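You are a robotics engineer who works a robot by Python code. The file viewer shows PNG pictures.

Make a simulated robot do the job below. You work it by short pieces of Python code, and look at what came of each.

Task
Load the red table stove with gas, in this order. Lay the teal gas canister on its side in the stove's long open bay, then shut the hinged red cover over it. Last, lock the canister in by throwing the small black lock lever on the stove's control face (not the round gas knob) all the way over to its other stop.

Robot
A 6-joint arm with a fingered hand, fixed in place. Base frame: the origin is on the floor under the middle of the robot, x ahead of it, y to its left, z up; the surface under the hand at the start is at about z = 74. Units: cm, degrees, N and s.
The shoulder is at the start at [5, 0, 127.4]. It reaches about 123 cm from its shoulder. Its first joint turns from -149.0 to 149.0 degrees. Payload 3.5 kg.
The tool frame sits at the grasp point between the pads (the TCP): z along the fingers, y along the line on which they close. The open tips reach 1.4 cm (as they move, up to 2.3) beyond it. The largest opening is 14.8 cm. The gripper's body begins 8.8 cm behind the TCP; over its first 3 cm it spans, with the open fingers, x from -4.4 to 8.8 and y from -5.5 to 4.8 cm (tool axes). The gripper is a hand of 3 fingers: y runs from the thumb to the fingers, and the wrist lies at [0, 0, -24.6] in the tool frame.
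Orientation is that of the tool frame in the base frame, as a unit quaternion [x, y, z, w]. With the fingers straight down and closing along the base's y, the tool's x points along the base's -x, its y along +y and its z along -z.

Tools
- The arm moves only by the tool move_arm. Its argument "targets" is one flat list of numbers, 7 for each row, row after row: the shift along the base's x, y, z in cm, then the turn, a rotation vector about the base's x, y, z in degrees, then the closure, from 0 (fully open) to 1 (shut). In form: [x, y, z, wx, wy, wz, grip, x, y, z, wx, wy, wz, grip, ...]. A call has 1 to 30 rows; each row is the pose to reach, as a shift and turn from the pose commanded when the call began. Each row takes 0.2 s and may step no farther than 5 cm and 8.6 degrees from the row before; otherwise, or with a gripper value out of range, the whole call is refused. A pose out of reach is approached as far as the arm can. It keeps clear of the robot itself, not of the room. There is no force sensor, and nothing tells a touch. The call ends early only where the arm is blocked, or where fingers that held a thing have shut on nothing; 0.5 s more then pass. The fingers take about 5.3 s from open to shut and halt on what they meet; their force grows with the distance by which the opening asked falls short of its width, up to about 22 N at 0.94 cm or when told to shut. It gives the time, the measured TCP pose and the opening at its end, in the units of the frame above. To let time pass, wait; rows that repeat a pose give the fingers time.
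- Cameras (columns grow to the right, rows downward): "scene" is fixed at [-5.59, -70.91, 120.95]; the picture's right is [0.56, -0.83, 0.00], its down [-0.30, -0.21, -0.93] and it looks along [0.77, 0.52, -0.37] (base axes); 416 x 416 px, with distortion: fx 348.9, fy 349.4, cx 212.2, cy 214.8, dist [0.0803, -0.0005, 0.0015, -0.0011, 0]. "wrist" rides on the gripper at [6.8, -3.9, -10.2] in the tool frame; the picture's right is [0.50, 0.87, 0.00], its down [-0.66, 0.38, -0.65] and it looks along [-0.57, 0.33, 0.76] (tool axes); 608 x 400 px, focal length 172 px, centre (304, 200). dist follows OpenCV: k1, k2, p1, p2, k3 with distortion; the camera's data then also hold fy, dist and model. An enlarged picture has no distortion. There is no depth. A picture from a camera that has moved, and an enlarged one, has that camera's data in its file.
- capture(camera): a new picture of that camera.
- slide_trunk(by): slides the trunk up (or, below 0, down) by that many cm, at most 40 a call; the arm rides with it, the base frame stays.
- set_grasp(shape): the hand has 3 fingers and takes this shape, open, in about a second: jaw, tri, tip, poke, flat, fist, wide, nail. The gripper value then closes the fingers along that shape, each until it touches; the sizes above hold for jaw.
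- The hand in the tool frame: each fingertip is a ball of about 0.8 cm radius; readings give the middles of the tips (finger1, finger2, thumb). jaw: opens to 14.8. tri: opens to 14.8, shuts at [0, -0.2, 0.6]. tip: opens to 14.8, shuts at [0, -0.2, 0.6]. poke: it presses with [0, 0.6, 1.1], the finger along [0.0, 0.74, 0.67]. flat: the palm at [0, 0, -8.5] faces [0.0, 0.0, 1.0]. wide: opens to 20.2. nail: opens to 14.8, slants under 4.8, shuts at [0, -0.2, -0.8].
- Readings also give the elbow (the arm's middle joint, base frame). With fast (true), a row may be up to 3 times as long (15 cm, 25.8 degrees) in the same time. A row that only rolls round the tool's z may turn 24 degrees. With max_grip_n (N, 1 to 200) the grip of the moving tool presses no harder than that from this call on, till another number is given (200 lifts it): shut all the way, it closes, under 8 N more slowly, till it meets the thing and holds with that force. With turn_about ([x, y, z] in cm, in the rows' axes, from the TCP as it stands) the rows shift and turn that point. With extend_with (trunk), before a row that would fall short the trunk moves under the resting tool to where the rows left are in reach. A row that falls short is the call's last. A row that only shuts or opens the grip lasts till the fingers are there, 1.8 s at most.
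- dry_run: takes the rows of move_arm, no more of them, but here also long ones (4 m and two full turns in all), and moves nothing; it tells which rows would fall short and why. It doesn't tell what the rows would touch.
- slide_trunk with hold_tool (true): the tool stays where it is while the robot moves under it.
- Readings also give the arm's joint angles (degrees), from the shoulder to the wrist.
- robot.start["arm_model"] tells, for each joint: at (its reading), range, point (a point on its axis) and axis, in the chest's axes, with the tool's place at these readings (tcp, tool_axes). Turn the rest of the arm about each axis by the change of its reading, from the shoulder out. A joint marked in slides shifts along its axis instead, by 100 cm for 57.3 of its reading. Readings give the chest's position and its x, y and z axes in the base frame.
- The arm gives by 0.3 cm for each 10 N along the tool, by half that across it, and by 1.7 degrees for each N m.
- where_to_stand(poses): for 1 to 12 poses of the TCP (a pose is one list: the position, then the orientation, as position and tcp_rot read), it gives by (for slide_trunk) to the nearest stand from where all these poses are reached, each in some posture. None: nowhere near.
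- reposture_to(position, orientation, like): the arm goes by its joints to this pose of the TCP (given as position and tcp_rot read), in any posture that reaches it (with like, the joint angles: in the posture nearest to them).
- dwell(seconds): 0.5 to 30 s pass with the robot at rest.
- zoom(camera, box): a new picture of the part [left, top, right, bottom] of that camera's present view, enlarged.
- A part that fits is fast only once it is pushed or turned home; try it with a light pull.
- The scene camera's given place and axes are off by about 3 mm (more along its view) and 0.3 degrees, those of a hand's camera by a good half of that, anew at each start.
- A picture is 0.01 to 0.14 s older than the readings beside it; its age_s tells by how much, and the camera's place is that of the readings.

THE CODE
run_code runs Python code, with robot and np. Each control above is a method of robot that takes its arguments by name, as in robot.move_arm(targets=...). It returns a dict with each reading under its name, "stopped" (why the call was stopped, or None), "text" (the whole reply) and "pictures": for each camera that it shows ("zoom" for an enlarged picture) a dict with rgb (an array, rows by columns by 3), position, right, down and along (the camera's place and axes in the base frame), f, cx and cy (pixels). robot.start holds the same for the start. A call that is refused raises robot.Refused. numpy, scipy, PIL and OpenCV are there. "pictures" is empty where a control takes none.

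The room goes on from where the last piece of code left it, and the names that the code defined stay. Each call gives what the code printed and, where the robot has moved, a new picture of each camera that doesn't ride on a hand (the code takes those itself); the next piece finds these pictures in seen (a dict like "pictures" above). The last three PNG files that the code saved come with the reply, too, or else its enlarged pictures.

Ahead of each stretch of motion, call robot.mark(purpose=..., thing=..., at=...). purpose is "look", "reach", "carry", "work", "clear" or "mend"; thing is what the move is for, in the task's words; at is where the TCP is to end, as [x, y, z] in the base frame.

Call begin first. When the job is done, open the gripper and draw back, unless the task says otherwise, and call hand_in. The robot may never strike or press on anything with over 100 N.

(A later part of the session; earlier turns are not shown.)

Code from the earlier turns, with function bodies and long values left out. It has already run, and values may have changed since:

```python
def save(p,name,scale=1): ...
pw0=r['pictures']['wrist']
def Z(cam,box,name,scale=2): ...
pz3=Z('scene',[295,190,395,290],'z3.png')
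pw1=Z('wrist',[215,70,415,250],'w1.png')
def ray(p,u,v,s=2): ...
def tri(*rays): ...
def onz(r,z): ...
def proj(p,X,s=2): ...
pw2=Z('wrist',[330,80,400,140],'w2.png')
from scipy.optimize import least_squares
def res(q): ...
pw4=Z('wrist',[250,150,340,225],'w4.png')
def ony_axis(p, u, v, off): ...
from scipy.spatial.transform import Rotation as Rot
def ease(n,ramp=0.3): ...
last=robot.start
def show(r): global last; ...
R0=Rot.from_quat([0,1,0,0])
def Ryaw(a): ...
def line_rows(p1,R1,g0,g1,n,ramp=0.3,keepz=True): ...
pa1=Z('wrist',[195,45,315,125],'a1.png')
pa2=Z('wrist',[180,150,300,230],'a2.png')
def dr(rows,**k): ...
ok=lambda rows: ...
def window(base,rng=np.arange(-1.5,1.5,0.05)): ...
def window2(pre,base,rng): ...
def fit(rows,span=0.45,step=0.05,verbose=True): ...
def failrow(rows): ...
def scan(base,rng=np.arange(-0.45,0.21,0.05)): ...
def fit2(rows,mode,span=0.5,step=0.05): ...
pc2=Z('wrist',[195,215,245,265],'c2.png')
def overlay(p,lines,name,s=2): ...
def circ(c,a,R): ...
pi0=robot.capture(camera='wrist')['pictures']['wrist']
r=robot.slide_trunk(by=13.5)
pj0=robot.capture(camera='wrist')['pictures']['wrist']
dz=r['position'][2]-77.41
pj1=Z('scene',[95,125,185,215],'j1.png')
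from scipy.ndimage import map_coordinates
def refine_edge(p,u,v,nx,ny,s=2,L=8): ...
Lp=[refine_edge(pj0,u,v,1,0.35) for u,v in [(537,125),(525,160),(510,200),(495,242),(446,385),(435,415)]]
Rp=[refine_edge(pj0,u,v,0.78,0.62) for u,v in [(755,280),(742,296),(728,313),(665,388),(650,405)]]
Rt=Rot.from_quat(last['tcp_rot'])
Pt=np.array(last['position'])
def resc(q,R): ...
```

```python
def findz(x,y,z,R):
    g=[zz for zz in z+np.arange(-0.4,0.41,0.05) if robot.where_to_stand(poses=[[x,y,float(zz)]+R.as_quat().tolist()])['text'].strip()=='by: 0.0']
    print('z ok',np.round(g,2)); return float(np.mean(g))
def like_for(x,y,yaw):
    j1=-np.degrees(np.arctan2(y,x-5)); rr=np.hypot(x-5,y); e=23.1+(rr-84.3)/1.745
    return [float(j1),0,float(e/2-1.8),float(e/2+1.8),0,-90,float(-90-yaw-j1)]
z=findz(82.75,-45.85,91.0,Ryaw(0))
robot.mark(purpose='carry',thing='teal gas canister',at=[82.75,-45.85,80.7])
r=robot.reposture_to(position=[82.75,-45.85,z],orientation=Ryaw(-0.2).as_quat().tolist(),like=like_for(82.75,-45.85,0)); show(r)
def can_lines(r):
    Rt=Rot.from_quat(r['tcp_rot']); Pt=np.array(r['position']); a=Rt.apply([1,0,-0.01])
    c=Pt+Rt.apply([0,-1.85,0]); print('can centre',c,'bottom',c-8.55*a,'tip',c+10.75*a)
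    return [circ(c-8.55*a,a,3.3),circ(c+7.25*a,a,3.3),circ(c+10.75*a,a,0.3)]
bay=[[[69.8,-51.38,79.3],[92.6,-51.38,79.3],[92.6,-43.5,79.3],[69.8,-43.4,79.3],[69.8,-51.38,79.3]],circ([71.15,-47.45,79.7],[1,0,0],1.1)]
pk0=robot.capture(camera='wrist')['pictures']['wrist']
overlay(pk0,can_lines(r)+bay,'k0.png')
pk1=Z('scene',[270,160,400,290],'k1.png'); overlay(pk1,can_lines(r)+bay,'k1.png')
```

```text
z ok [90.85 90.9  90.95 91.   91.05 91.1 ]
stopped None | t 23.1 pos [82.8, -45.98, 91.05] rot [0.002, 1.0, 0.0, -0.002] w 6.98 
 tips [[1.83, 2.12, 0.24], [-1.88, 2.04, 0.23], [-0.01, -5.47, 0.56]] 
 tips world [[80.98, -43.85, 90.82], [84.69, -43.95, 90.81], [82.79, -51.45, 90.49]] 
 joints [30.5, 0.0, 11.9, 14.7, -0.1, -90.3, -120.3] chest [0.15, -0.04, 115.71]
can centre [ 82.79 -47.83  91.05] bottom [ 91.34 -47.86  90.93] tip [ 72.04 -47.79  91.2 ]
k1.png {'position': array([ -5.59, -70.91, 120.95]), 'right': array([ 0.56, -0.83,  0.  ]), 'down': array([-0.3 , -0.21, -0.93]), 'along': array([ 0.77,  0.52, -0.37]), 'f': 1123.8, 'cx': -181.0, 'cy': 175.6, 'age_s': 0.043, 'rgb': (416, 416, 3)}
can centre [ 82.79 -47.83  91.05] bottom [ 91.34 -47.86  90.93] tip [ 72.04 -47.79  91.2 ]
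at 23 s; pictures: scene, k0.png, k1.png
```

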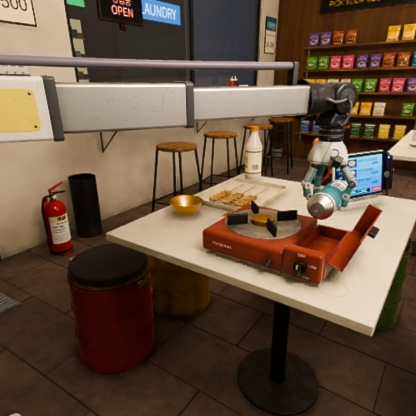

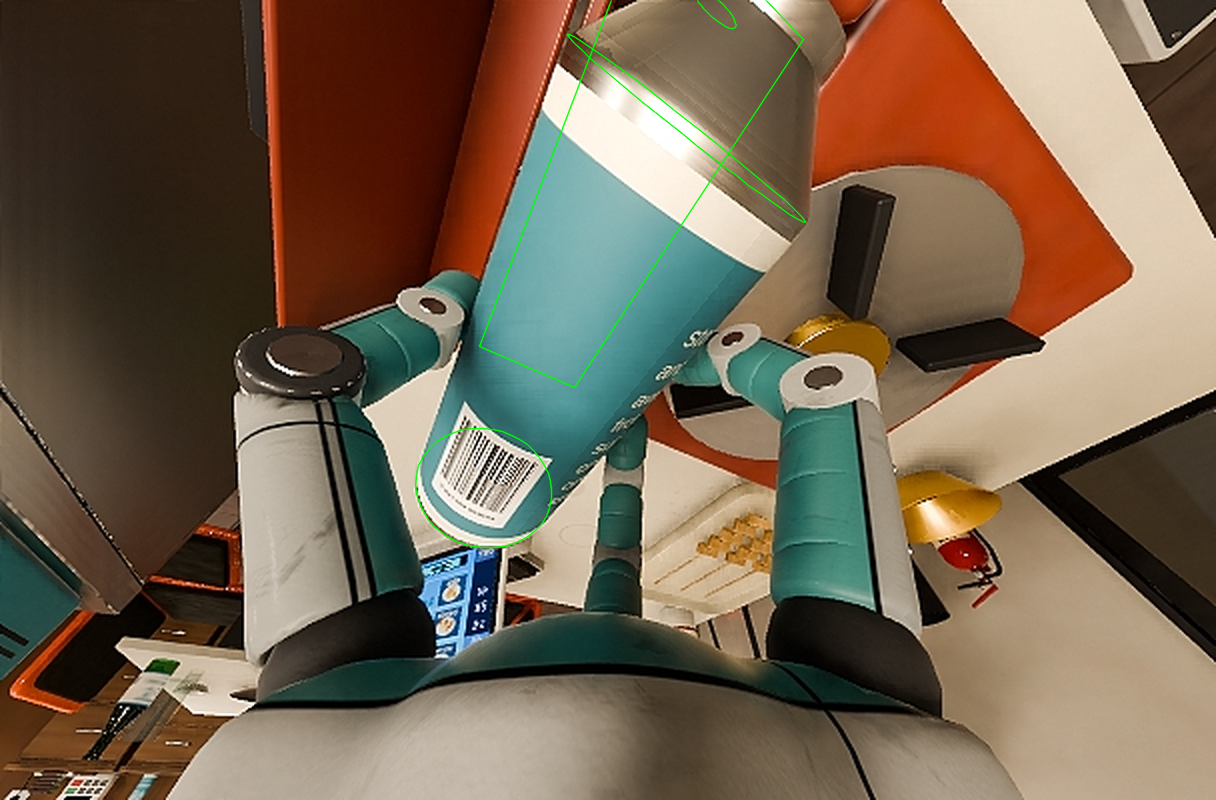

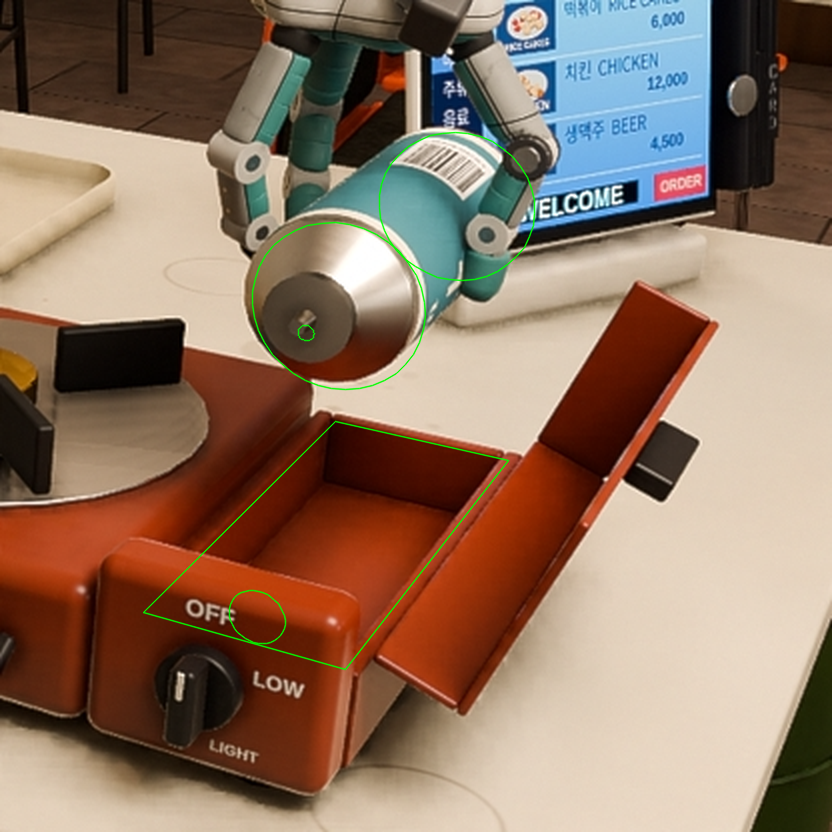

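```python
robot.mark(purpose='carry',thing='teal gas canister',at=[82.8,-45.95,80.9])
r=robot.slide_trunk(by=80.9-last['position'][2]); show(r)
pl0=robot.capture(camera='wrist')['pictures']['wrist']
overlay(pl0,can_lines(r)+bay,'l0.png')
pl1=Z('scene',[280,185,380,285],'l1.png')
```

```text
stopped None | t 24.8 pos [82.71, -45.84, 80.83] rot [0.002, 1.0, 0.001, -0.002] w 6.98 
 tips [[1.83, 2.12, 0.24], [-1.88, 2.04, 0.23], [-0.01, -5.47, 0.56]] 
 tips world [[80.89, -43.71, 80.6], [84.6, -43.81, 80.6], [82.7, -51.31, 80.26]] 
 joints [30.5, 0.0, 11.9, 14.7, -0.1, -90.3, -120.3] chest [0.09, 0.01, 105.37]
can centre [ 82.7  -47.69  80.83] bottom [ 91.25 -47.72  80.71] tip [ 71.95 -47.65  80.98]
l1.png {'position': array([ -5.59, -70.91, 120.95]), 'right': array([ 0.56, -0.83,  0.  ]), 'down': array([-0.3 , -0.21, -0.93]), 'along': array([ 0.77,  0.52, -0.37]), 'f': 1461.8, 'cx': -279.1, 'cy': 124.3, 'age_s': 0.037, 'rgb': (416, 416, 3)}
at 25 s; pictures: scene, l0.png, l1.png
```

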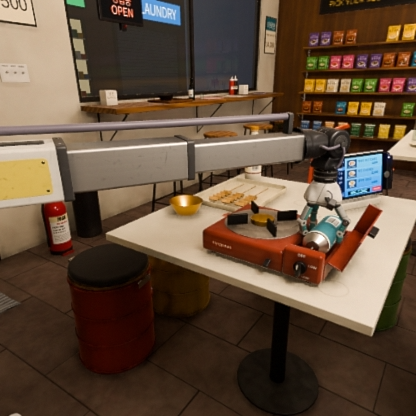

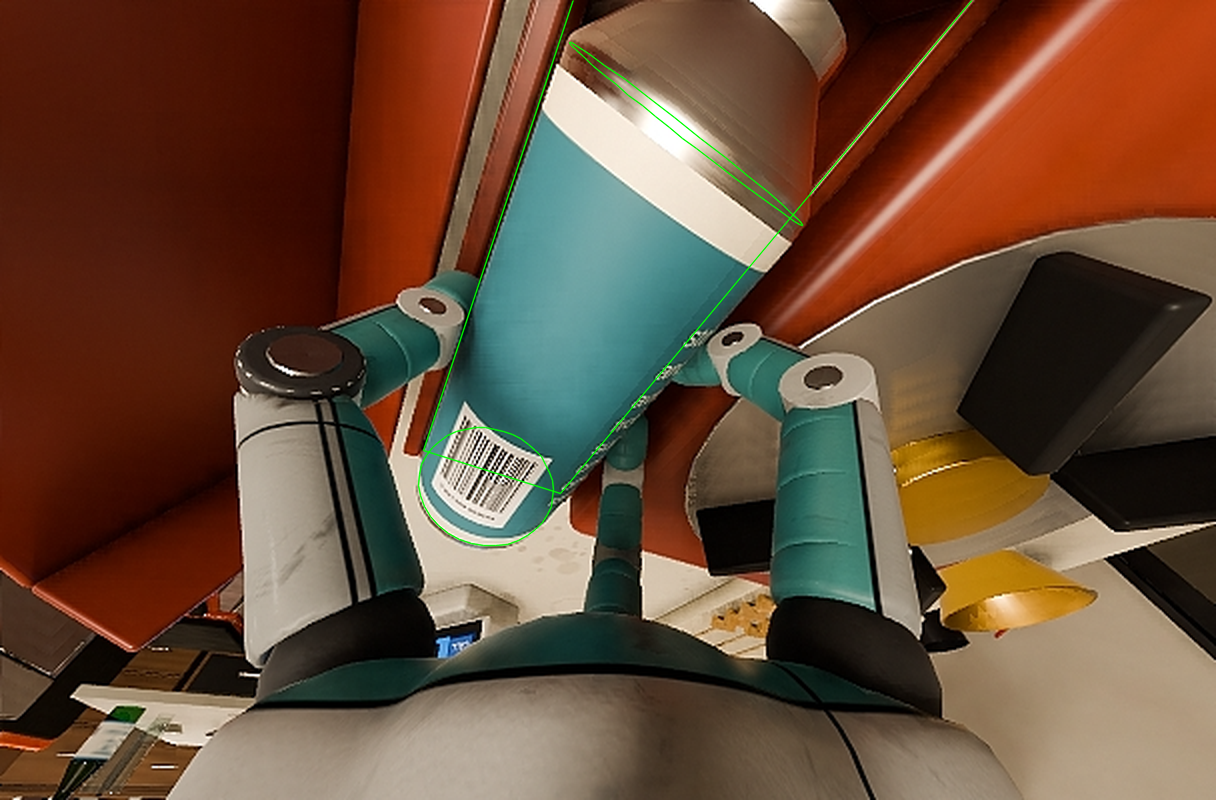

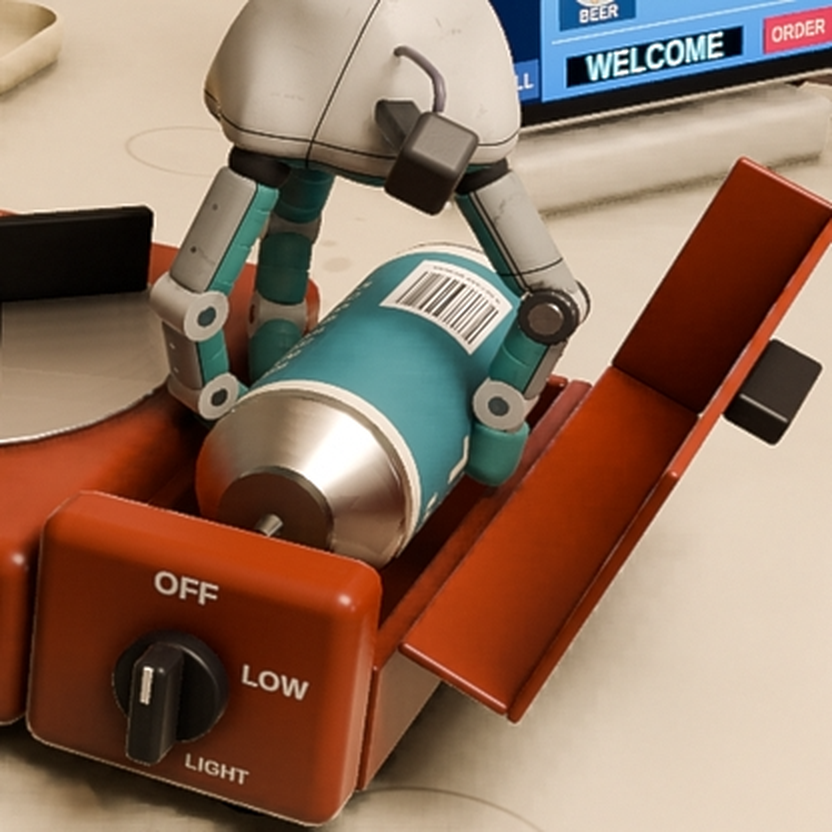

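```python
robot.mark(purpose='clear',thing='teal gas canister',at=[82.7,-46.1,80.85])
r=robot.move_arm(targets=[0,-0.25,0,0,0,0,0.54, 0,-0.25,0,0,0,0,0.35]); show(r); print([l for l in r['text'].split('\n') if 'reach' in l])
pm0=robot.capture(camera='wrist')['pictures']['wrist']
cl=[circ([91.25,-47.6,79.4],[1,0,0],3.3),circ([75.45,-47.6,79.4],[1,0,0],3.3)]
overlay(pm0,cl+bay,'m0.png')
pm1=Z('scene',[280,185,380,285],'m1.png')
```

```text
stopped None | t 26.6 pos [82.69, -45.99, 80.99] rot [0.002, 1.0, -0.001, -0.002] w 9.9 
 tips [[4.95, 2.36, 0.58], [-4.88, 2.51, 0.64], [-0.01, -5.8, 0.76]] 
 tips world [[77.75, -43.61, 80.43], [87.58, -43.5, 80.33], [82.67, -51.79, 80.24]] 
 joints [30.6, 0.0, 11.9, 14.7, -0.2, -90.2, -120.4] chest [-0.08, 0.06, 105.45]
[]
m1.png {'position': array([ -5.59, -70.91, 120.95]), 'right': array([ 0.56, -0.83,  0.  ]), 'down': array([-0.3 , -0.21, -0.93]), 'along': array([ 0.77,  0.52, -0.37]), 'f': 1461.8, 'cx': -279.1, 'cy': 124.3, 'age_s': 0.021, 'rgb': (416, 416, 3)}
at 27 s; pictures: scene, m0.png, m1.png
```

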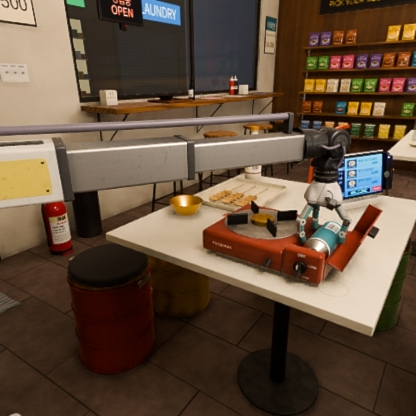

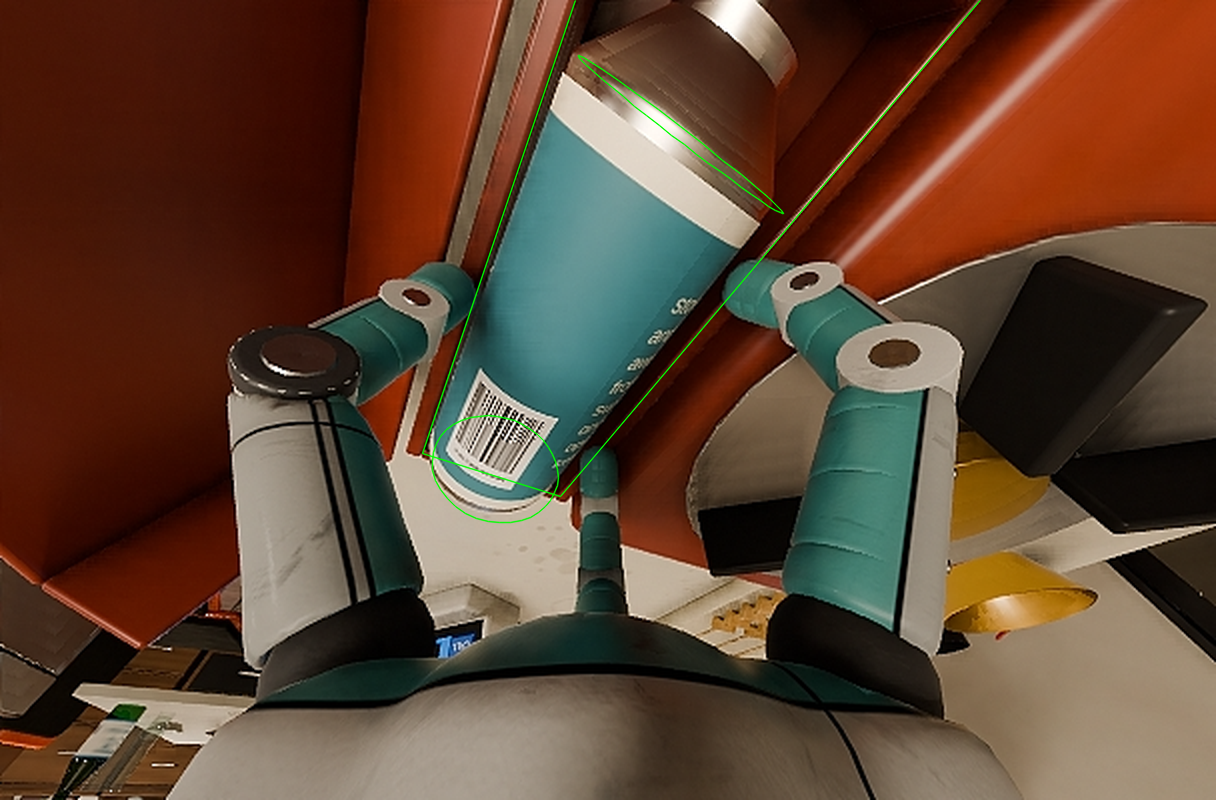

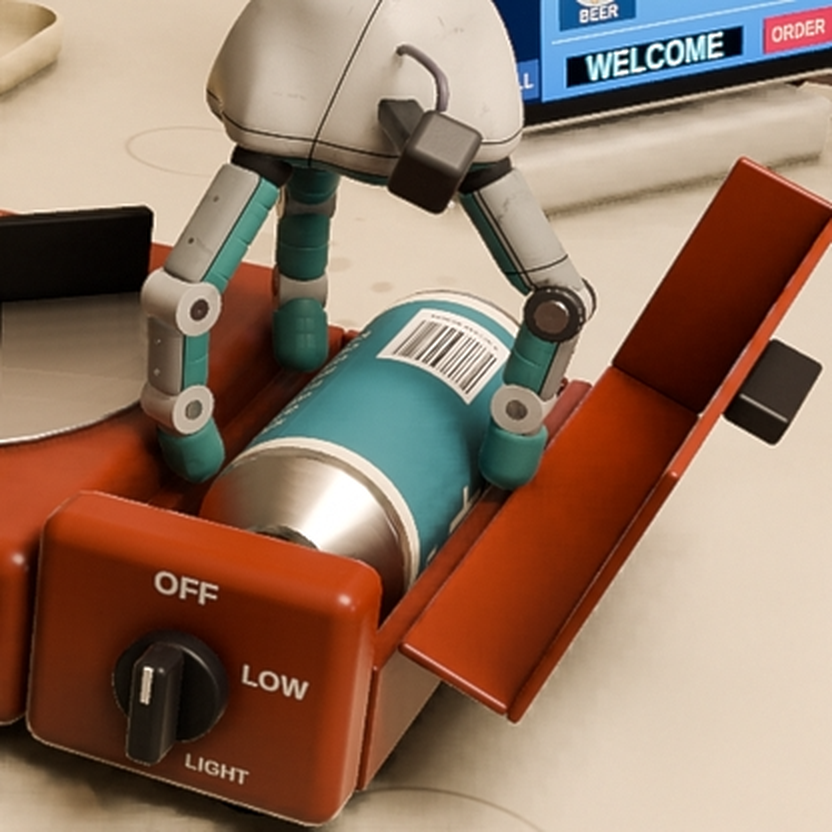

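```python
robot.mark(purpose='clear',thing='teal gas canister',at=[82.7,-46.0,90.5])
r=robot.slide_trunk(by=9.6); show(r)
pn0=robot.capture(camera='wrist')['pictures']['wrist']
H=np.array([-52.4,79.6])
def cover_lines(th):
    t=np.radians(th); T=np.array([np.cos(t),np.sin(t)]); N=np.array([-np.sin(t),np.cos(t)])
    P=lambda x,s,n:[x,*(H+s*T+n*N)]
    return [[P(69.8,0.3,3.7),P(69.8,9.4,3.7),P(93,9.4,3.7),P(93,0.3,3.7),P(69.8,0.3,3.7)],[P(77.9,8.8,3.7),P(77.9,8.8,5.3),P(82.3,8.8,5.3),P(82.3,8.8,3.7)]]
overlay(pn0,cl+bay+cover_lines(110),'n0.png')
overlay(pw1,cover_lines(110),'n1.png')
overlay(pz3,cover_lines(110),'n2.png')
print('panel foot',onz(ray(pw0,215,50),0),onz(ray(pw0,243,380),0))
```

```text
stopped None | t 28.2 pos [82.7, -46.22, 90.41] rot [0.002, 1.0, -0.001, -0.002] w 9.56 
 tips [[4.83, 2.75, 0.58], [-4.83, 2.83, 0.59], [0.08, -5.63, 0.58]] 
 tips world [[77.88, -43.45, 89.84], [87.54, -43.41, 89.8], [82.6, -51.85, 89.84]] 
 joints [30.7, 0.0, 11.9, 14.7, -0.2, -90.2, -120.5] chest [-0.05, -0.01, 114.94]
panel foot [ 101.08 -140.26    0.  ] [ 213.93 -144.05    0.  ]
at 28 s; pictures: scene, n0.png, n1.png, n2.png
```

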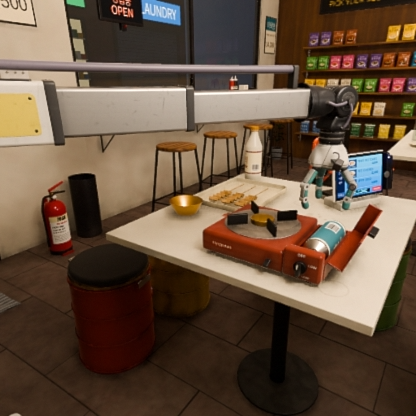

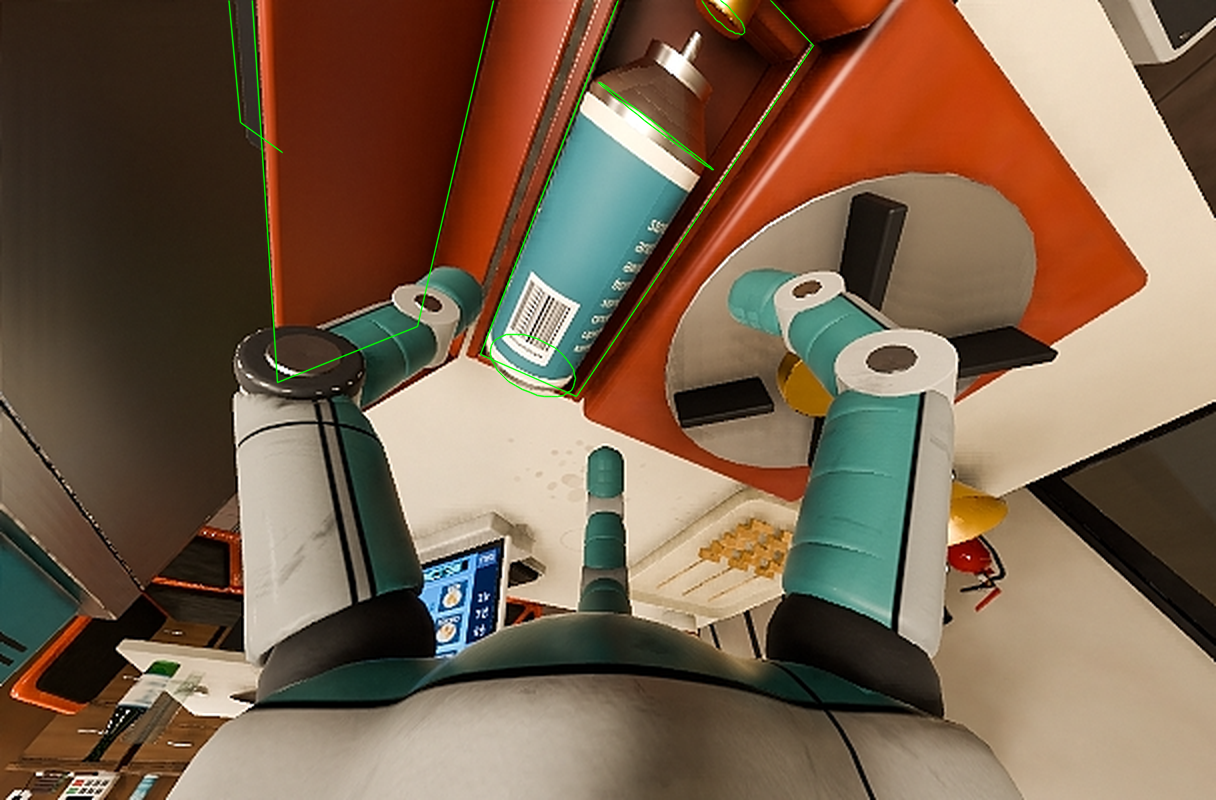

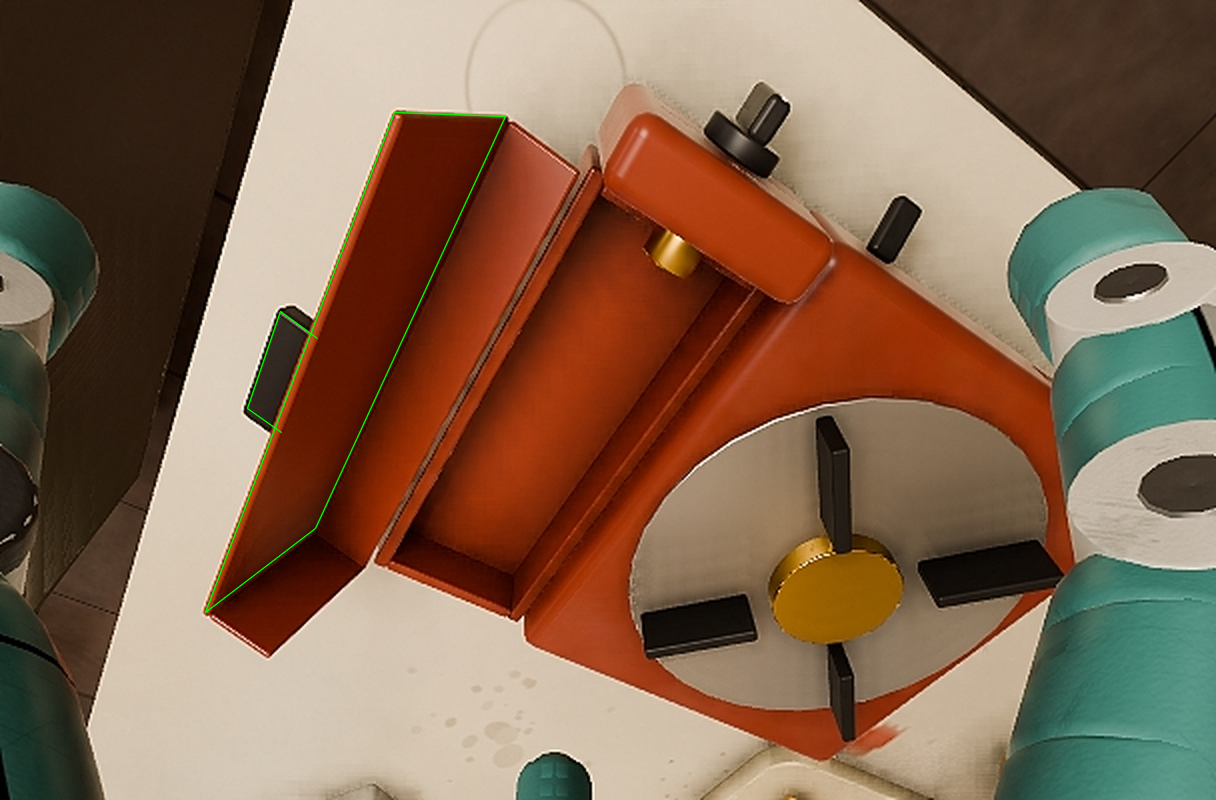

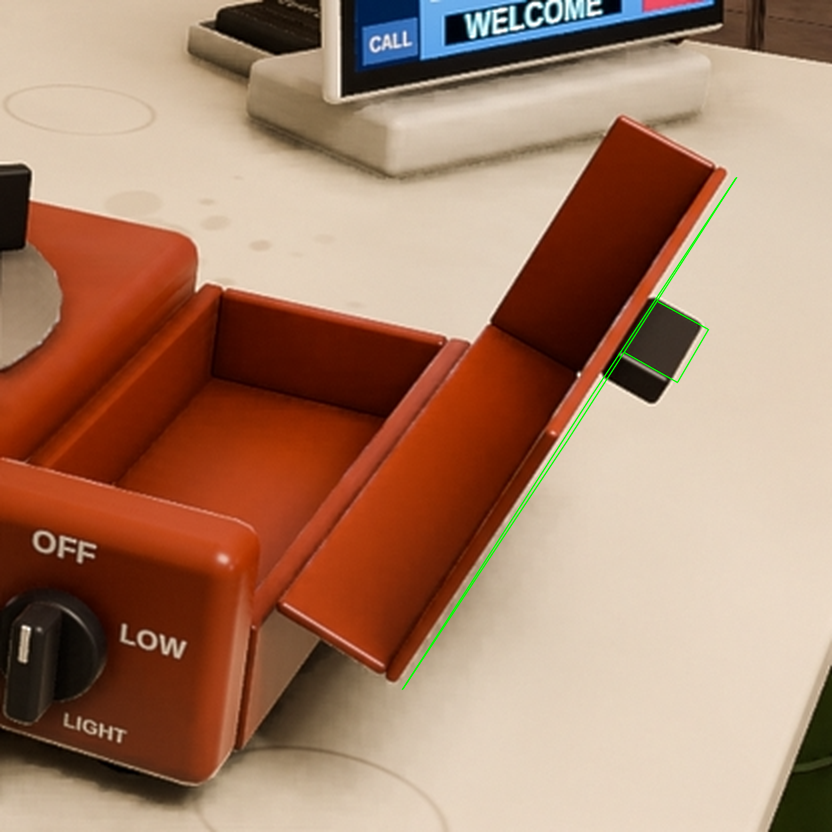

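```python
z=findz(80.2,-64.7,90.4,Ryaw(0))
robot.mark(purpose='reach',thing='hinged red cover',at=[80.2,-64.7,86.0])
r=robot.reposture_to(position=[80.2,-64.7,z],orientation=Ryaw(0).as_quat().tolist(),like=like_for(80.2,-64.7,0)); show(r)
if abs(r['position'][1]+64.7)<0.5:
    r=robot.slide_trunk(by=86.0-r['position'][2]); show(r)
po0=robot.capture(camera='wrist')['pictures']['wrist']
overlay(po0,cover_lines(110),'o0.png')
po1=Z('scene',[285,165,415,295],'o1.png')
print('stay',window([0,0.5,0,0,0,0,0.35],np.arange(-0.7,0.5,0.05)))
```

```text
z ok []
numpy/_core/fromnumeric.py:3860: RuntimeWarning: Mean of empty slice.
  return _methods._mean(a, axis=axis, dtype=dtype,
numpy/_core/_methods.py:144: RuntimeWarning: invalid value encountered in scalar divide
  ret = ret.dtype.type(ret / rcount)
Traceback (most recent call last):
  File "code34", line 3, in <module>
    r=robot.reposture_to(position=[80.2,-64.7,z],orientation=Ryaw(0).as_quat().tolist(),like=like_for(80.2,-64.7,0)); show(r)
Refused: NaN is not a number from -500 to 500
at 28 s; pictures: scene
```

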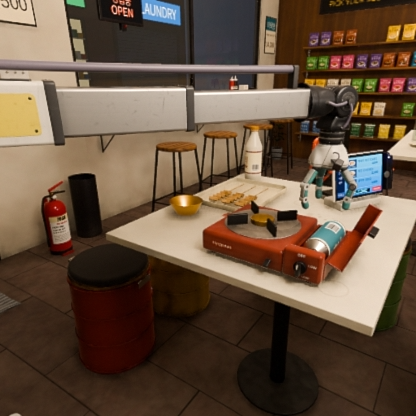

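```python
robot.mark(purpose='reach',thing='hinged red cover',at=[75.5,-62.0,86.2])
r=robot.set_grasp(shape='poke'); show(r); print(r['text'])
pp0=robot.capture(camera='wrist')['pictures']['wrist']; save(pp0,'p0.png',2)
pp1=Z('scene',[285,130,375,220],'p1.png')
```

```text
stopped None | t 29.8 pos [82.79, -46.03, 90.38] rot [0.002, 1.0, -0.001, -0.002] w 0.01 
 tips [[1.61, 0.96, -3.07], [-1.47, 0.95, -2.96], [0.04, 0.12, 0.58]] 
 tips world [[81.2, -45.06, 93.45], [84.28, -45.08, 93.33], [82.75, -45.91, 89.8]] 
 joints [30.6, 0.0, 11.9, 14.7, -0.2, -90.2, -120.4] chest [-0.06, -0.0, 114.93]
t: 29.8
position: [82.79, -46.03, 90.38]
tcp_rot: [0.002, 1.0, -0.001, -0.002]
grip_width: 0.01
shape: poke
fingertips: [[1.61, 0.96, -3.07], [-1.47, 0.95, -2.96], [0.04, 0.12, 0.58]]
joint angles: [30.6, 0.0, 11.9, 14.7, -0.2, -90.2, -120.4]
elbow: [74.61, -41.01, 114.93]
trunk travel left (down, up): [-66.5, 30.5]
chest position: [-0.06, -0.0, 114.93]
chest axes: [[1.0, 0.0, 0.0], [0.0, 1.0, 0.0], [0.0, 0.0, 1.0]]
p1.png {'position': array([ -5.59, -70.91, 120.95]), 'right': array([ 0.56, -0.83,  0.  ]), 'down': array([-0.3 , -0.21, -0.93]), 'along': array([ 0.77,  0.52, -0.37]), 'f': 1624.6, 'cx': -333.8, 'cy': 391.8, 'age_s': 0.03, 'rgb': (416, 416, 3)}
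at 30 s; pictures: scene, p0.png, p1.png
```

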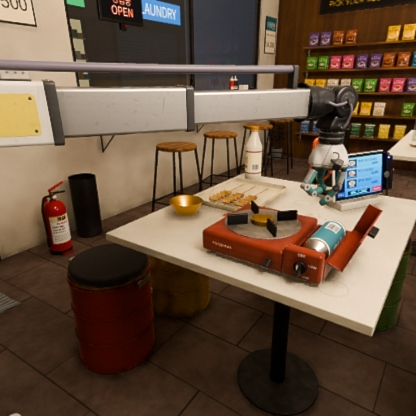

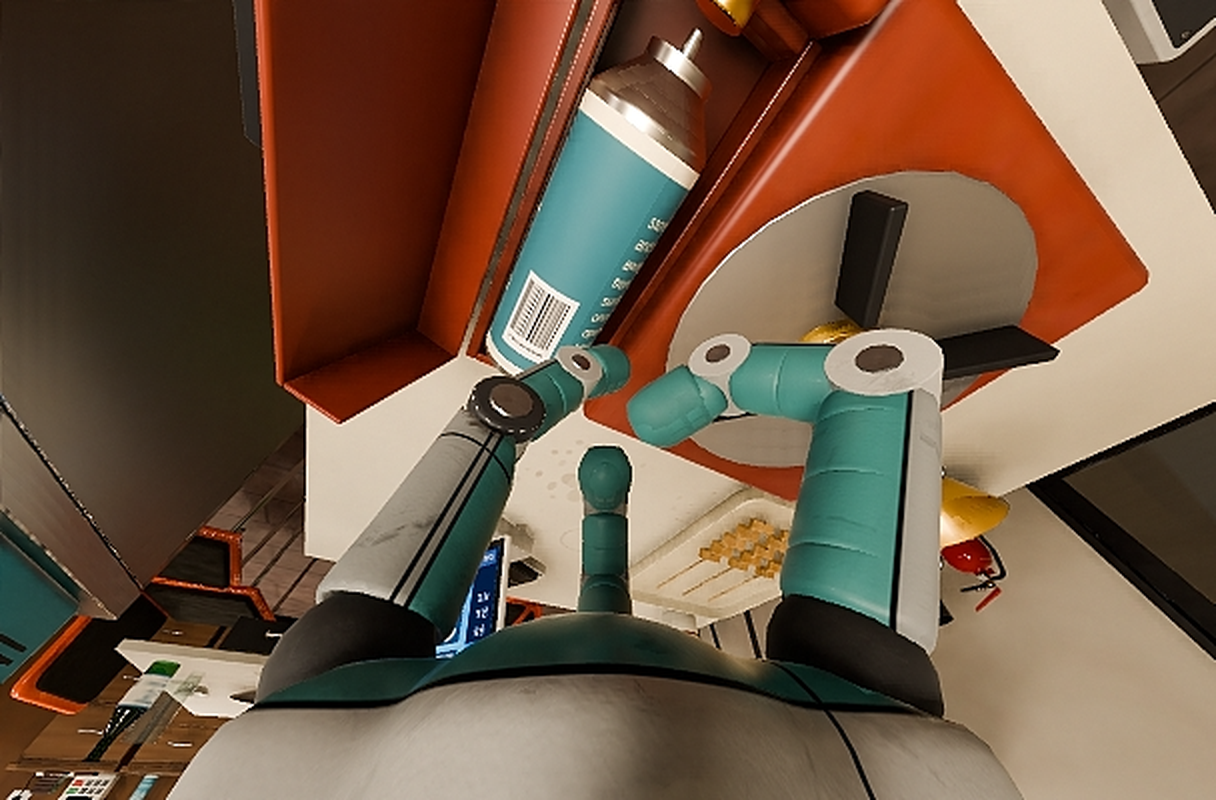

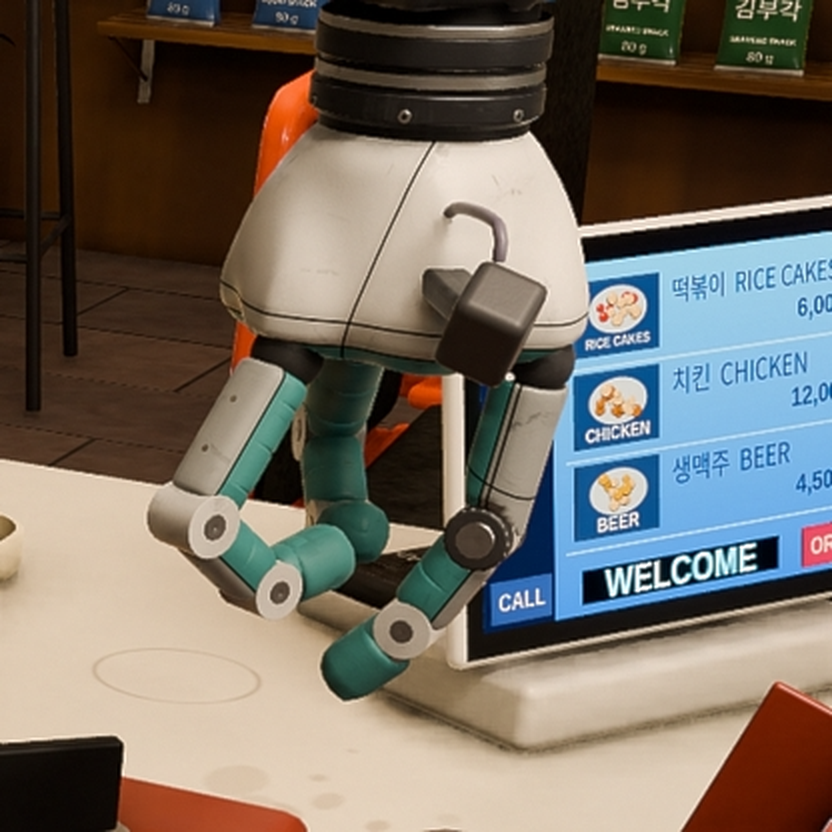

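```python
Rt=Rot.from_quat(last['tcp_rot']); Pt=np.array(last['position'])
for n,a,b in [('thumb DIP',(400,631),(579,361)),('thumb PIP',(478,538),(508,400)),('f1 DIP',(281,592),(718,353)),('f1 PIP',(214,527),(878,357))]:
    X,e=tri(ray(pp1,a[0]+8,a[1]+10),ray(pp0,*b)); print(n,Rt.inv().apply(X-Pt),e)
def Rpp(pitch,psi):
    # hand leaning so that the thumb points along azimuth psi
    return Rot.from_euler('z',psi,degrees=True)*Rot.from_euler('y',-pitch,degrees=True)*Ryaw(-90)
print(Rpp(45,0).as_matrix())
zw=last['chest position'][2]
for pitch,psi in [(45,50),(45,60),(45,65),(45,70)]:
    R=Rpp(pitch,psi); z=zw+24.56*R.apply([0,0,1])[2]
    w=np.array([71,-62,z])-24.56*R.apply([0,0,1])
    print(pitch,psi,z,np.hypot(w[0]-5,w[1]),robot.where_to_stand(poses=[[71,-62,float(z)]+R.as_quat().tolist()])['text'])
```

```text
thumb DIP [ 0.8  -1.58 -1.03] [0.09, 0.09]
thumb PIP [ 0.94 -3.34 -4.1 ] [0.06, 0.06]
f1 DIP [ 3.84  1.02 -2.53] [0.01, 0.01]
f1 PIP [ 6.14  2.29 -4.75] [0.01, 0.01]
[[-0.    0.71  0.71]
 [ 1.    0.    0.  ]
 [-0.    0.71 -0.71]]
45 50 97.56345745405841 93.15428276907308 by: None
45 60 97.5634574540584 96.02264577969748 by: None
45 65 97.56345745405841 97.38831183003445 by: None
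45 70 97.56345745405841 98.69720208835975 by: None
at 30 s; pictures: scene
```

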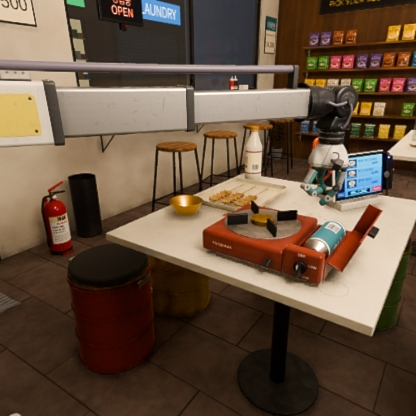

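```python
def fkR(j1,j5,j6,j7):
    # reference: j1=39.01, j5=0, j6=-90, j7=-128.99 -> R0
    A=Rot.from_euler('z',-j1,degrees=True)*Rot.from_euler('x',j5,degrees=True)*Rot.from_euler('y',-(j6+90),degrees=True)*Rot.from_euler('z',-(j7+90),degrees=True)
    return A*R0
def ik(P,R):
    w=np.array(P)-24.56*R.apply([0,0,1]); j1=-np.degrees(np.arctan2(w[1],w[0]-5)); rr=np.hypot(w[0]-5,w[1]); e=23.1+(rr-84.3)/1.745
    B=Rot.from_euler('z',j1,degrees=True)*R*R0.inv(); a,b,c=B.as_euler('XYZ',degrees=True)
    j7=(-c-90+180)%360-180
    return [float(v) for v in (j1,0,e/2,e/2,a,-b-90,j7)],w
print(ik(last['position'],Rot.from_quat(last['tcp_rot'])))
def zs(x,y,z,R,rng=np.arange(-0.5,0.51,0.05)):
    return [round(float(d),2) for d in rng if robot.where_to_stand(poses=[[x,y,float(z+d)]+R.as_quat().tolist()])['text'].strip()=='by: 0.0']
for pitch,psi in [(45,0),(45,30),(45,40),(45,50),(45,60)]:
    R=Rpp(pitch,psi); z=zw+24.56*R.apply([0,0,1])[2]
    print(pitch,psi,np.round(ik([71,-62,z],R)[0],1),zs(71,-62,z,R,np.arange(-0.3,0.31,0.1)))
```

```text
([30.555312661030744, 0.0, 13.31162331755604, 13.31162331755604, -0.2149100424292289, -90.139532829452, -120.32639153498766], array([ 82.89, -45.98, 114.94]))
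45 0 [ 51.9   0.   10.   10.   38.2 -64.1 -61. ] [-0.1, 0.0, 0.1, 0.2]
45 30 [ 54.2   0.   12.4  12.4  44.9 -85.9 -85.9] [-0.1, 0.0, 0.1, 0.2]
45 40 [ 54.2   0.   13.2  13.2  44.9 -93.  -93. ] [-0.1, 0.0, 0.1, 0.2]
45 50 [  53.9    0.    14.1   14.1   44.1  -99.8 -100. ] []
45 60 [  53.4    0.    14.9   14.9   42.6 -106.3 -107. ] []
at 30 s; pictures: scene
```

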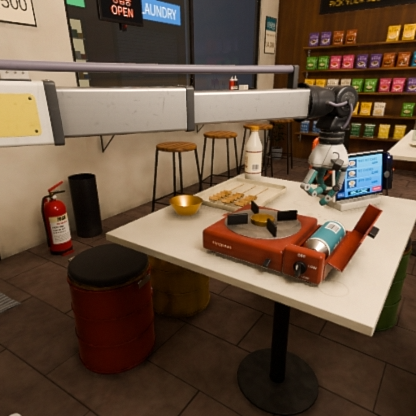

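```python
for rr in [91,93,95,97,98]:
    print(rr,zs(5+rr*np.cos(0.7),-rr*np.sin(0.7),zw-24.56,Ryaw(0),[0.05]))
def seg(a,b,n=5): return [np.array(a)+(np.array(b)-np.array(a))*t for t in np.linspace(0,1,n)]
TIP=np.array([0,0.1,0.58])
thumb=seg([0,-1.58,-1.03],[0,-3.34,-4.1])+seg([0,-3.34,-4.1],[0,-3.9,-8.8])
f1=seg([1.55,0.95,-3.0],[3.39,1.8,-2.53],3)+seg([3.39,1.8,-2.53],[5.69,3.07,-4.75])+seg([5.69,3.07,-4.75],[3.4,1.95,-8.8])
f2=[p*np.array([-1,1,1]) for p in f1]
PTS=np.array(thumb+f1+f2+[np.array([0,0,-12.]),np.array([7.5,-4.3,-11.2])]); RAD=np.array([1.0]*(len(PTS)-2)+[5.5,2.2])
def boxd(P,lo,hi):
    q=np.maximum(np.array(lo)-P,P-np.array(hi)); return np.linalg.norm(np.maximum(q,0),axis=1)+np.minimum(q.max(1),0)
def cover_d(P,th):
    t=np.radians(th); T=np.array([np.cos(t),np.sin(t)]); N=np.array([-np.sin(t),np.cos(t)])
    Q=np.c_[P[:,0],(P[:,1:]-H)@T,(P[:,1:]-H)@N]
    return np.minimum(boxd(Q,[69.8,0.3,3.4],[93,9.4,3.7]),boxd(Q,[77.8,7.8,3.7],[82.7,8.9,5.4]))
def stove_d(P):
    return np.min([boxd(P,[66.5,-52.2,74],[69.7,-42.8,83.2]),boxd(P,[66.5,-42.8,74],[93,-17,81.3]),boxd(P,[63.8,-49.4,76.8],[66.5,-45.4,80.9]),boxd(P,[71.5,-38.3,81],[88,-22,84.7]),boxd(P,[60,-70,70],[140,15,74.1])],0)
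def evalpush(R,x,zt):
    Hh=zt-H[1]; m=9
    rel=R.apply(PTS-TIP)
    for th in [110,100,90,80,70,60,50,40,30,20]:
        t=np.radians(th); y=H[0]+(Hh*np.cos(t)-4.5)/np.sin(t)
        P=rel+np.array([x,y,zt]); m=min(m,(np.minimum(cover_d(P,th),stove_d(P))-RAD).min())
    return m
res_=[]
for pitch in [30,38,45,52,60]:
  for psi in [0,10,20,30,40]:
    for roll in [-60,-45,-30,-15,0,15,30,45]:
        R=Rpp(pitch,psi)*Rot.from_euler('z',roll,degrees=True)
        for x in [71.0,74]:
            res_.append((round(evalpush(R,x,86.2),2),pitch,psi,roll,x))
res_.sort(reverse=True)
for p in [30,38,45,52,60]: print([q for q in res_ if q[1]==p][:6])
```

```text
91 [0.05]
93 []
95 []
97 []
98 []
[(np.float64(0.77), 30, 40, -45, 71.0), (np.float64(0.63), 30, 30, -45, 71.0), (np.float64(0.5), 30, 40, -30, 71.0), (np.float64(0.5), 30, 20, -60, 71.0), (np.float64(0.48), 30, 30, -60, 71.0), (np.float64(0.48), 30, 10, -60, 71.0)]
[(np.float64(1.04), 38, 40, -45, 71.0), (np.float64(0.97), 38, 30, -45, 71.0), (np.float64(0.84), 38, 40, -30, 71.0), (np.float64(0.82), 38, 20, -45, 71.0), (np.float64(0.72), 38, 40, -60, 71.0), (np.float64(0.66), 38, 30, -30, 71.0)]
[(np.float64(0.92), 45, 40, -60, 71.0), (np.float64(0.83), 45, 40, -45, 71.0), (np.float64(0.77), 45, 30, -45, 71.0), (np.float64(0.77), 45, 30, -60, 71.0), (np.float64(0.71), 45, 20, -45, 71.0), (np.float64(0.69), 45, 10, -45, 71.0)]
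[(np.float64(0.88), 52, 40, -60, 71.0), (np.float64(0.85), 52, 30, -60, 71.0), (np.float64(0.69), 52, 20, -60, 71.0), (np.float64(0.6), 52, 40, -45, 71.0), (np.float64(0.55), 52, 30, -45, 71.0), (np.float64(0.49), 52, 20, -45, 71.0)]
[(np.float64(0.65), 60, 40, -60, 71.0), (np.float64(0.61), 60, 30, -60, 71.0), (np.float64(0.55), 60, 20, -60, 71.0), (np.float64(0.51), 60, 10, -60, 71.0), (np.float64(0.42), 60, 0, -60, 71.0), (np.float64(0.34), 60, 40, -45, 71.0)]
at 30 s; pictures: scene
```

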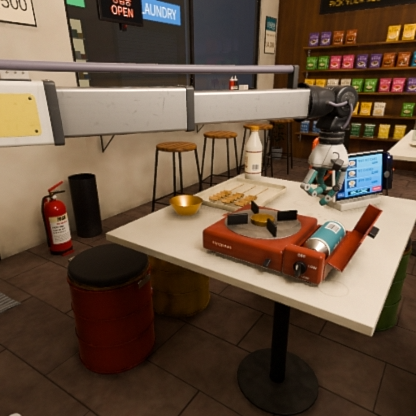

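```python
def Rc(pitch,psi,roll): return Rpp(pitch,psi)*Rot.from_euler('z',roll,degrees=True)
def clear(R,tip,th):
    P=R.apply(PTS-TIP)+np.array(tip); d=np.minimum(cover_d(P,th),stove_d(P))-RAD; return round(float(d.min()),2),int(d.argmin())
for pitch,psi,roll in [(38,30,-45),(40,25,-45),(42,20,-45),(42,30,-42),(40,35,-42),(45,20,-45)]:
    R=Rc(pitch,psi,roll)
    pe=np.degrees(np.arccos(np.cos(np.radians(pitch))+2.1/25.1))
    tip=np.array([71.3,-61,86.2]); P=tip-R.apply(TIP); q,w=ik(P,R)
    print(pitch,psi,roll,[round(evalpush(R,x,86.2),2) for x in [71,71.3,71.6,72]],'end',round(pe,1),clear(Rc(pe,psi,roll),[71.3,-45,84.1],0),'r',round(np.hypot(w[0]-5,w[1]),1),np.round(q,0),'thumb dir',R.apply([0,0.74,0.67]))
```

```text
38 30 -45 [np.float64(0.97), np.float64(0.7), np.float64(0.42), np.float64(0.06)] end 29.3 (0.62, 0) r 86.8 [  52.    0.   12.   12.   38.  -85. -129.] thumb dir [ 0.45  0.87 -0.21]
40 25 -45 [np.float64(0.89), np.float64(0.69), np.float64(0.4), np.float64(0.03)] end 31.8 (0.54, 0) r 85.3 [  53.    0.   12.   12.   39.  -82. -126.] thumb dir [ 0.53  0.83 -0.18]
42 20 -45 [np.float64(0.8), np.float64(0.68), np.float64(0.39), np.float64(-0.01)] end 34.2 (0.46, 0) r 83.8 [  53.    0.   11.   11.   41.  -79. -122.] thumb dir [ 0.61  0.78 -0.15]
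42 30 -42 [np.float64(0.82), np.float64(0.77), np.float64(0.48), np.float64(0.11)] end 34.2 (0.43, 0) r 86.6 [  53.    0.   12.   12.   42.  -86. -127.] thumb dir [ 0.49  0.86 -0.13]
40 35 -42 [np.float64(0.91), np.float64(0.78), np.float64(0.51), np.float64(0.17)] end 31.8 (0.51, 0) r 88.1 [  53.    0.   13.   13.   40.  -89. -130.] thumb dir [ 0.41  0.89 -0.16]
45 20 -45 [np.float64(0.71), np.float64(0.69), np.float64(0.49), np.float64(0.1)] end 37.7 (0.35, 0) r 83.5 [  54.    0.   11.   11.   44.  -78. -123.] thumb dir [ 0.61  0.78 -0.1 ]
at 30 s; pictures: none, as the robot has not moved
```

```python
def fk(q,zw):
    rr=84.3+(q[2]+q[3]-23.1)*1.745; a=-np.radians(q[0]); w=np.array([5+rr*np.cos(a),rr*np.sin(a),zw]); R=fkR(q[0],q[4],q[5],q[6])
    return w+24.56*R.apply([0,0,1]),R
def pathclear(q0,q1,zw,th):
    out=[]
    for s_ in np.linspace(0,1,11):
        P,R=fk(np.array(q0)*(1-s_)+np.array(q1)*s_,zw)
        A=np.vstack([R.apply(PTS)+P,R.apply(TIP)+P]); d=np.minimum(cover_d(A,th),stove_d(A))-np.r_[RAD,0.85]
        out.append(round(float(d.min()),1))
    return out
Rpush=Rc(40,35,-42)
P=np.array([71.2,-60.9,0])-Rpush.apply(TIP); P[2]=zw+24.56*Rpush.apply([0,0,1])[2]+0.05
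q1,_=ik(P,Rpush); pc_=pathclear(last['joint angles'],q1,zw,110); print(P,np.round(q1,1),pc_)
assert min(pc_)>1.5 and zs(P[0],P[1],P[2],Rpush,[0])
robot.mark(purpose='reach',thing='hinged red cover',at=[float(P[0]),float(P[1]),86.5])
r=robot.reposture_to(position=P.tolist(),orientation=Rpush.as_quat().tolist(),like=q1); show(r)
def tipw(r): return Rot.from_quat(r['tcp_rot']).apply(r['fingertips'][2])+r['position']
assert np.linalg.norm(tipw(r)[:2]-[71.2,-60.9])<0.5
r=robot.slide_trunk(by=float(86.1-tipw(r)[2])); show(r)
pq0=robot.capture(camera='wrist')['pictures']['wrist']
overlay(pq0,cover_lines(110),'q0.png')
pq1=Z('scene',[275,165,415,305],'q1.png')
print('window',window([0,0.5,0,0,0,0,0],np.arange(-1.0,1.0,0.05)))
```

```text
[ 70.89 -61.2   96.17] [  53.     0.    12.6   12.6   40.   -88.7 -130.5] [8.2, 8.8, 8.1, 6.9, 6.0, 5.3, 5.0, 5.3, 5.6, 6.5, 7.9]
stopped None | t 31.8 pos [70.93, -61.26, 96.25] rot [0.104, 0.934, 0.226, 0.256] w 0.01 
 tips [[1.65, 0.99, -3.27], [-1.57, 0.97, -3.14], [0.06, 0.08, 0.62]] 
 tips world [[67.89, -61.09, 98.52], [70.69, -62.06, 99.8], [71.21, -60.94, 95.79]] 
 joints [53.0, 0.0, 11.3, 13.9, 39.9, -88.7, -130.7] chest [-0.05, -0.01, 114.93]
stopped None | t 33.4 pos [70.88, -61.19, 86.42] rot [0.105, 0.935, 0.224, 0.254] w 0.01 
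 tips [[1.65, 0.99, -3.27], [-1.57, 0.97, -3.14], [0.06, 0.08, 0.62]] 
 tips world [[67.85, -61.0, 88.7], [70.65, -61.97, 89.97], [71.16, -60.87, 85.95]] 
 joints [53.0, 0.0, 11.3, 13.9, 39.8, -88.7, -130.7] chest [0.01, 0.03, 105.37]
q1.png {'position': array([ -5.59, -70.91, 120.95]), 'right': array([ 0.56, -0.83,  0.  ]), 'down': array([-0.3 , -0.21, -0.93]), 'along': array([ 0.77,  0.52, -0.37]), 'f': 1044.6, 'cx': -181.8, 'cy': 148.4, 'age_s': 0.024, 'rgb': (416, 416, 3)}
window (-0.3, 0.25, 12)
at 33 s; pictures: scene, q0.png, q1.png
```

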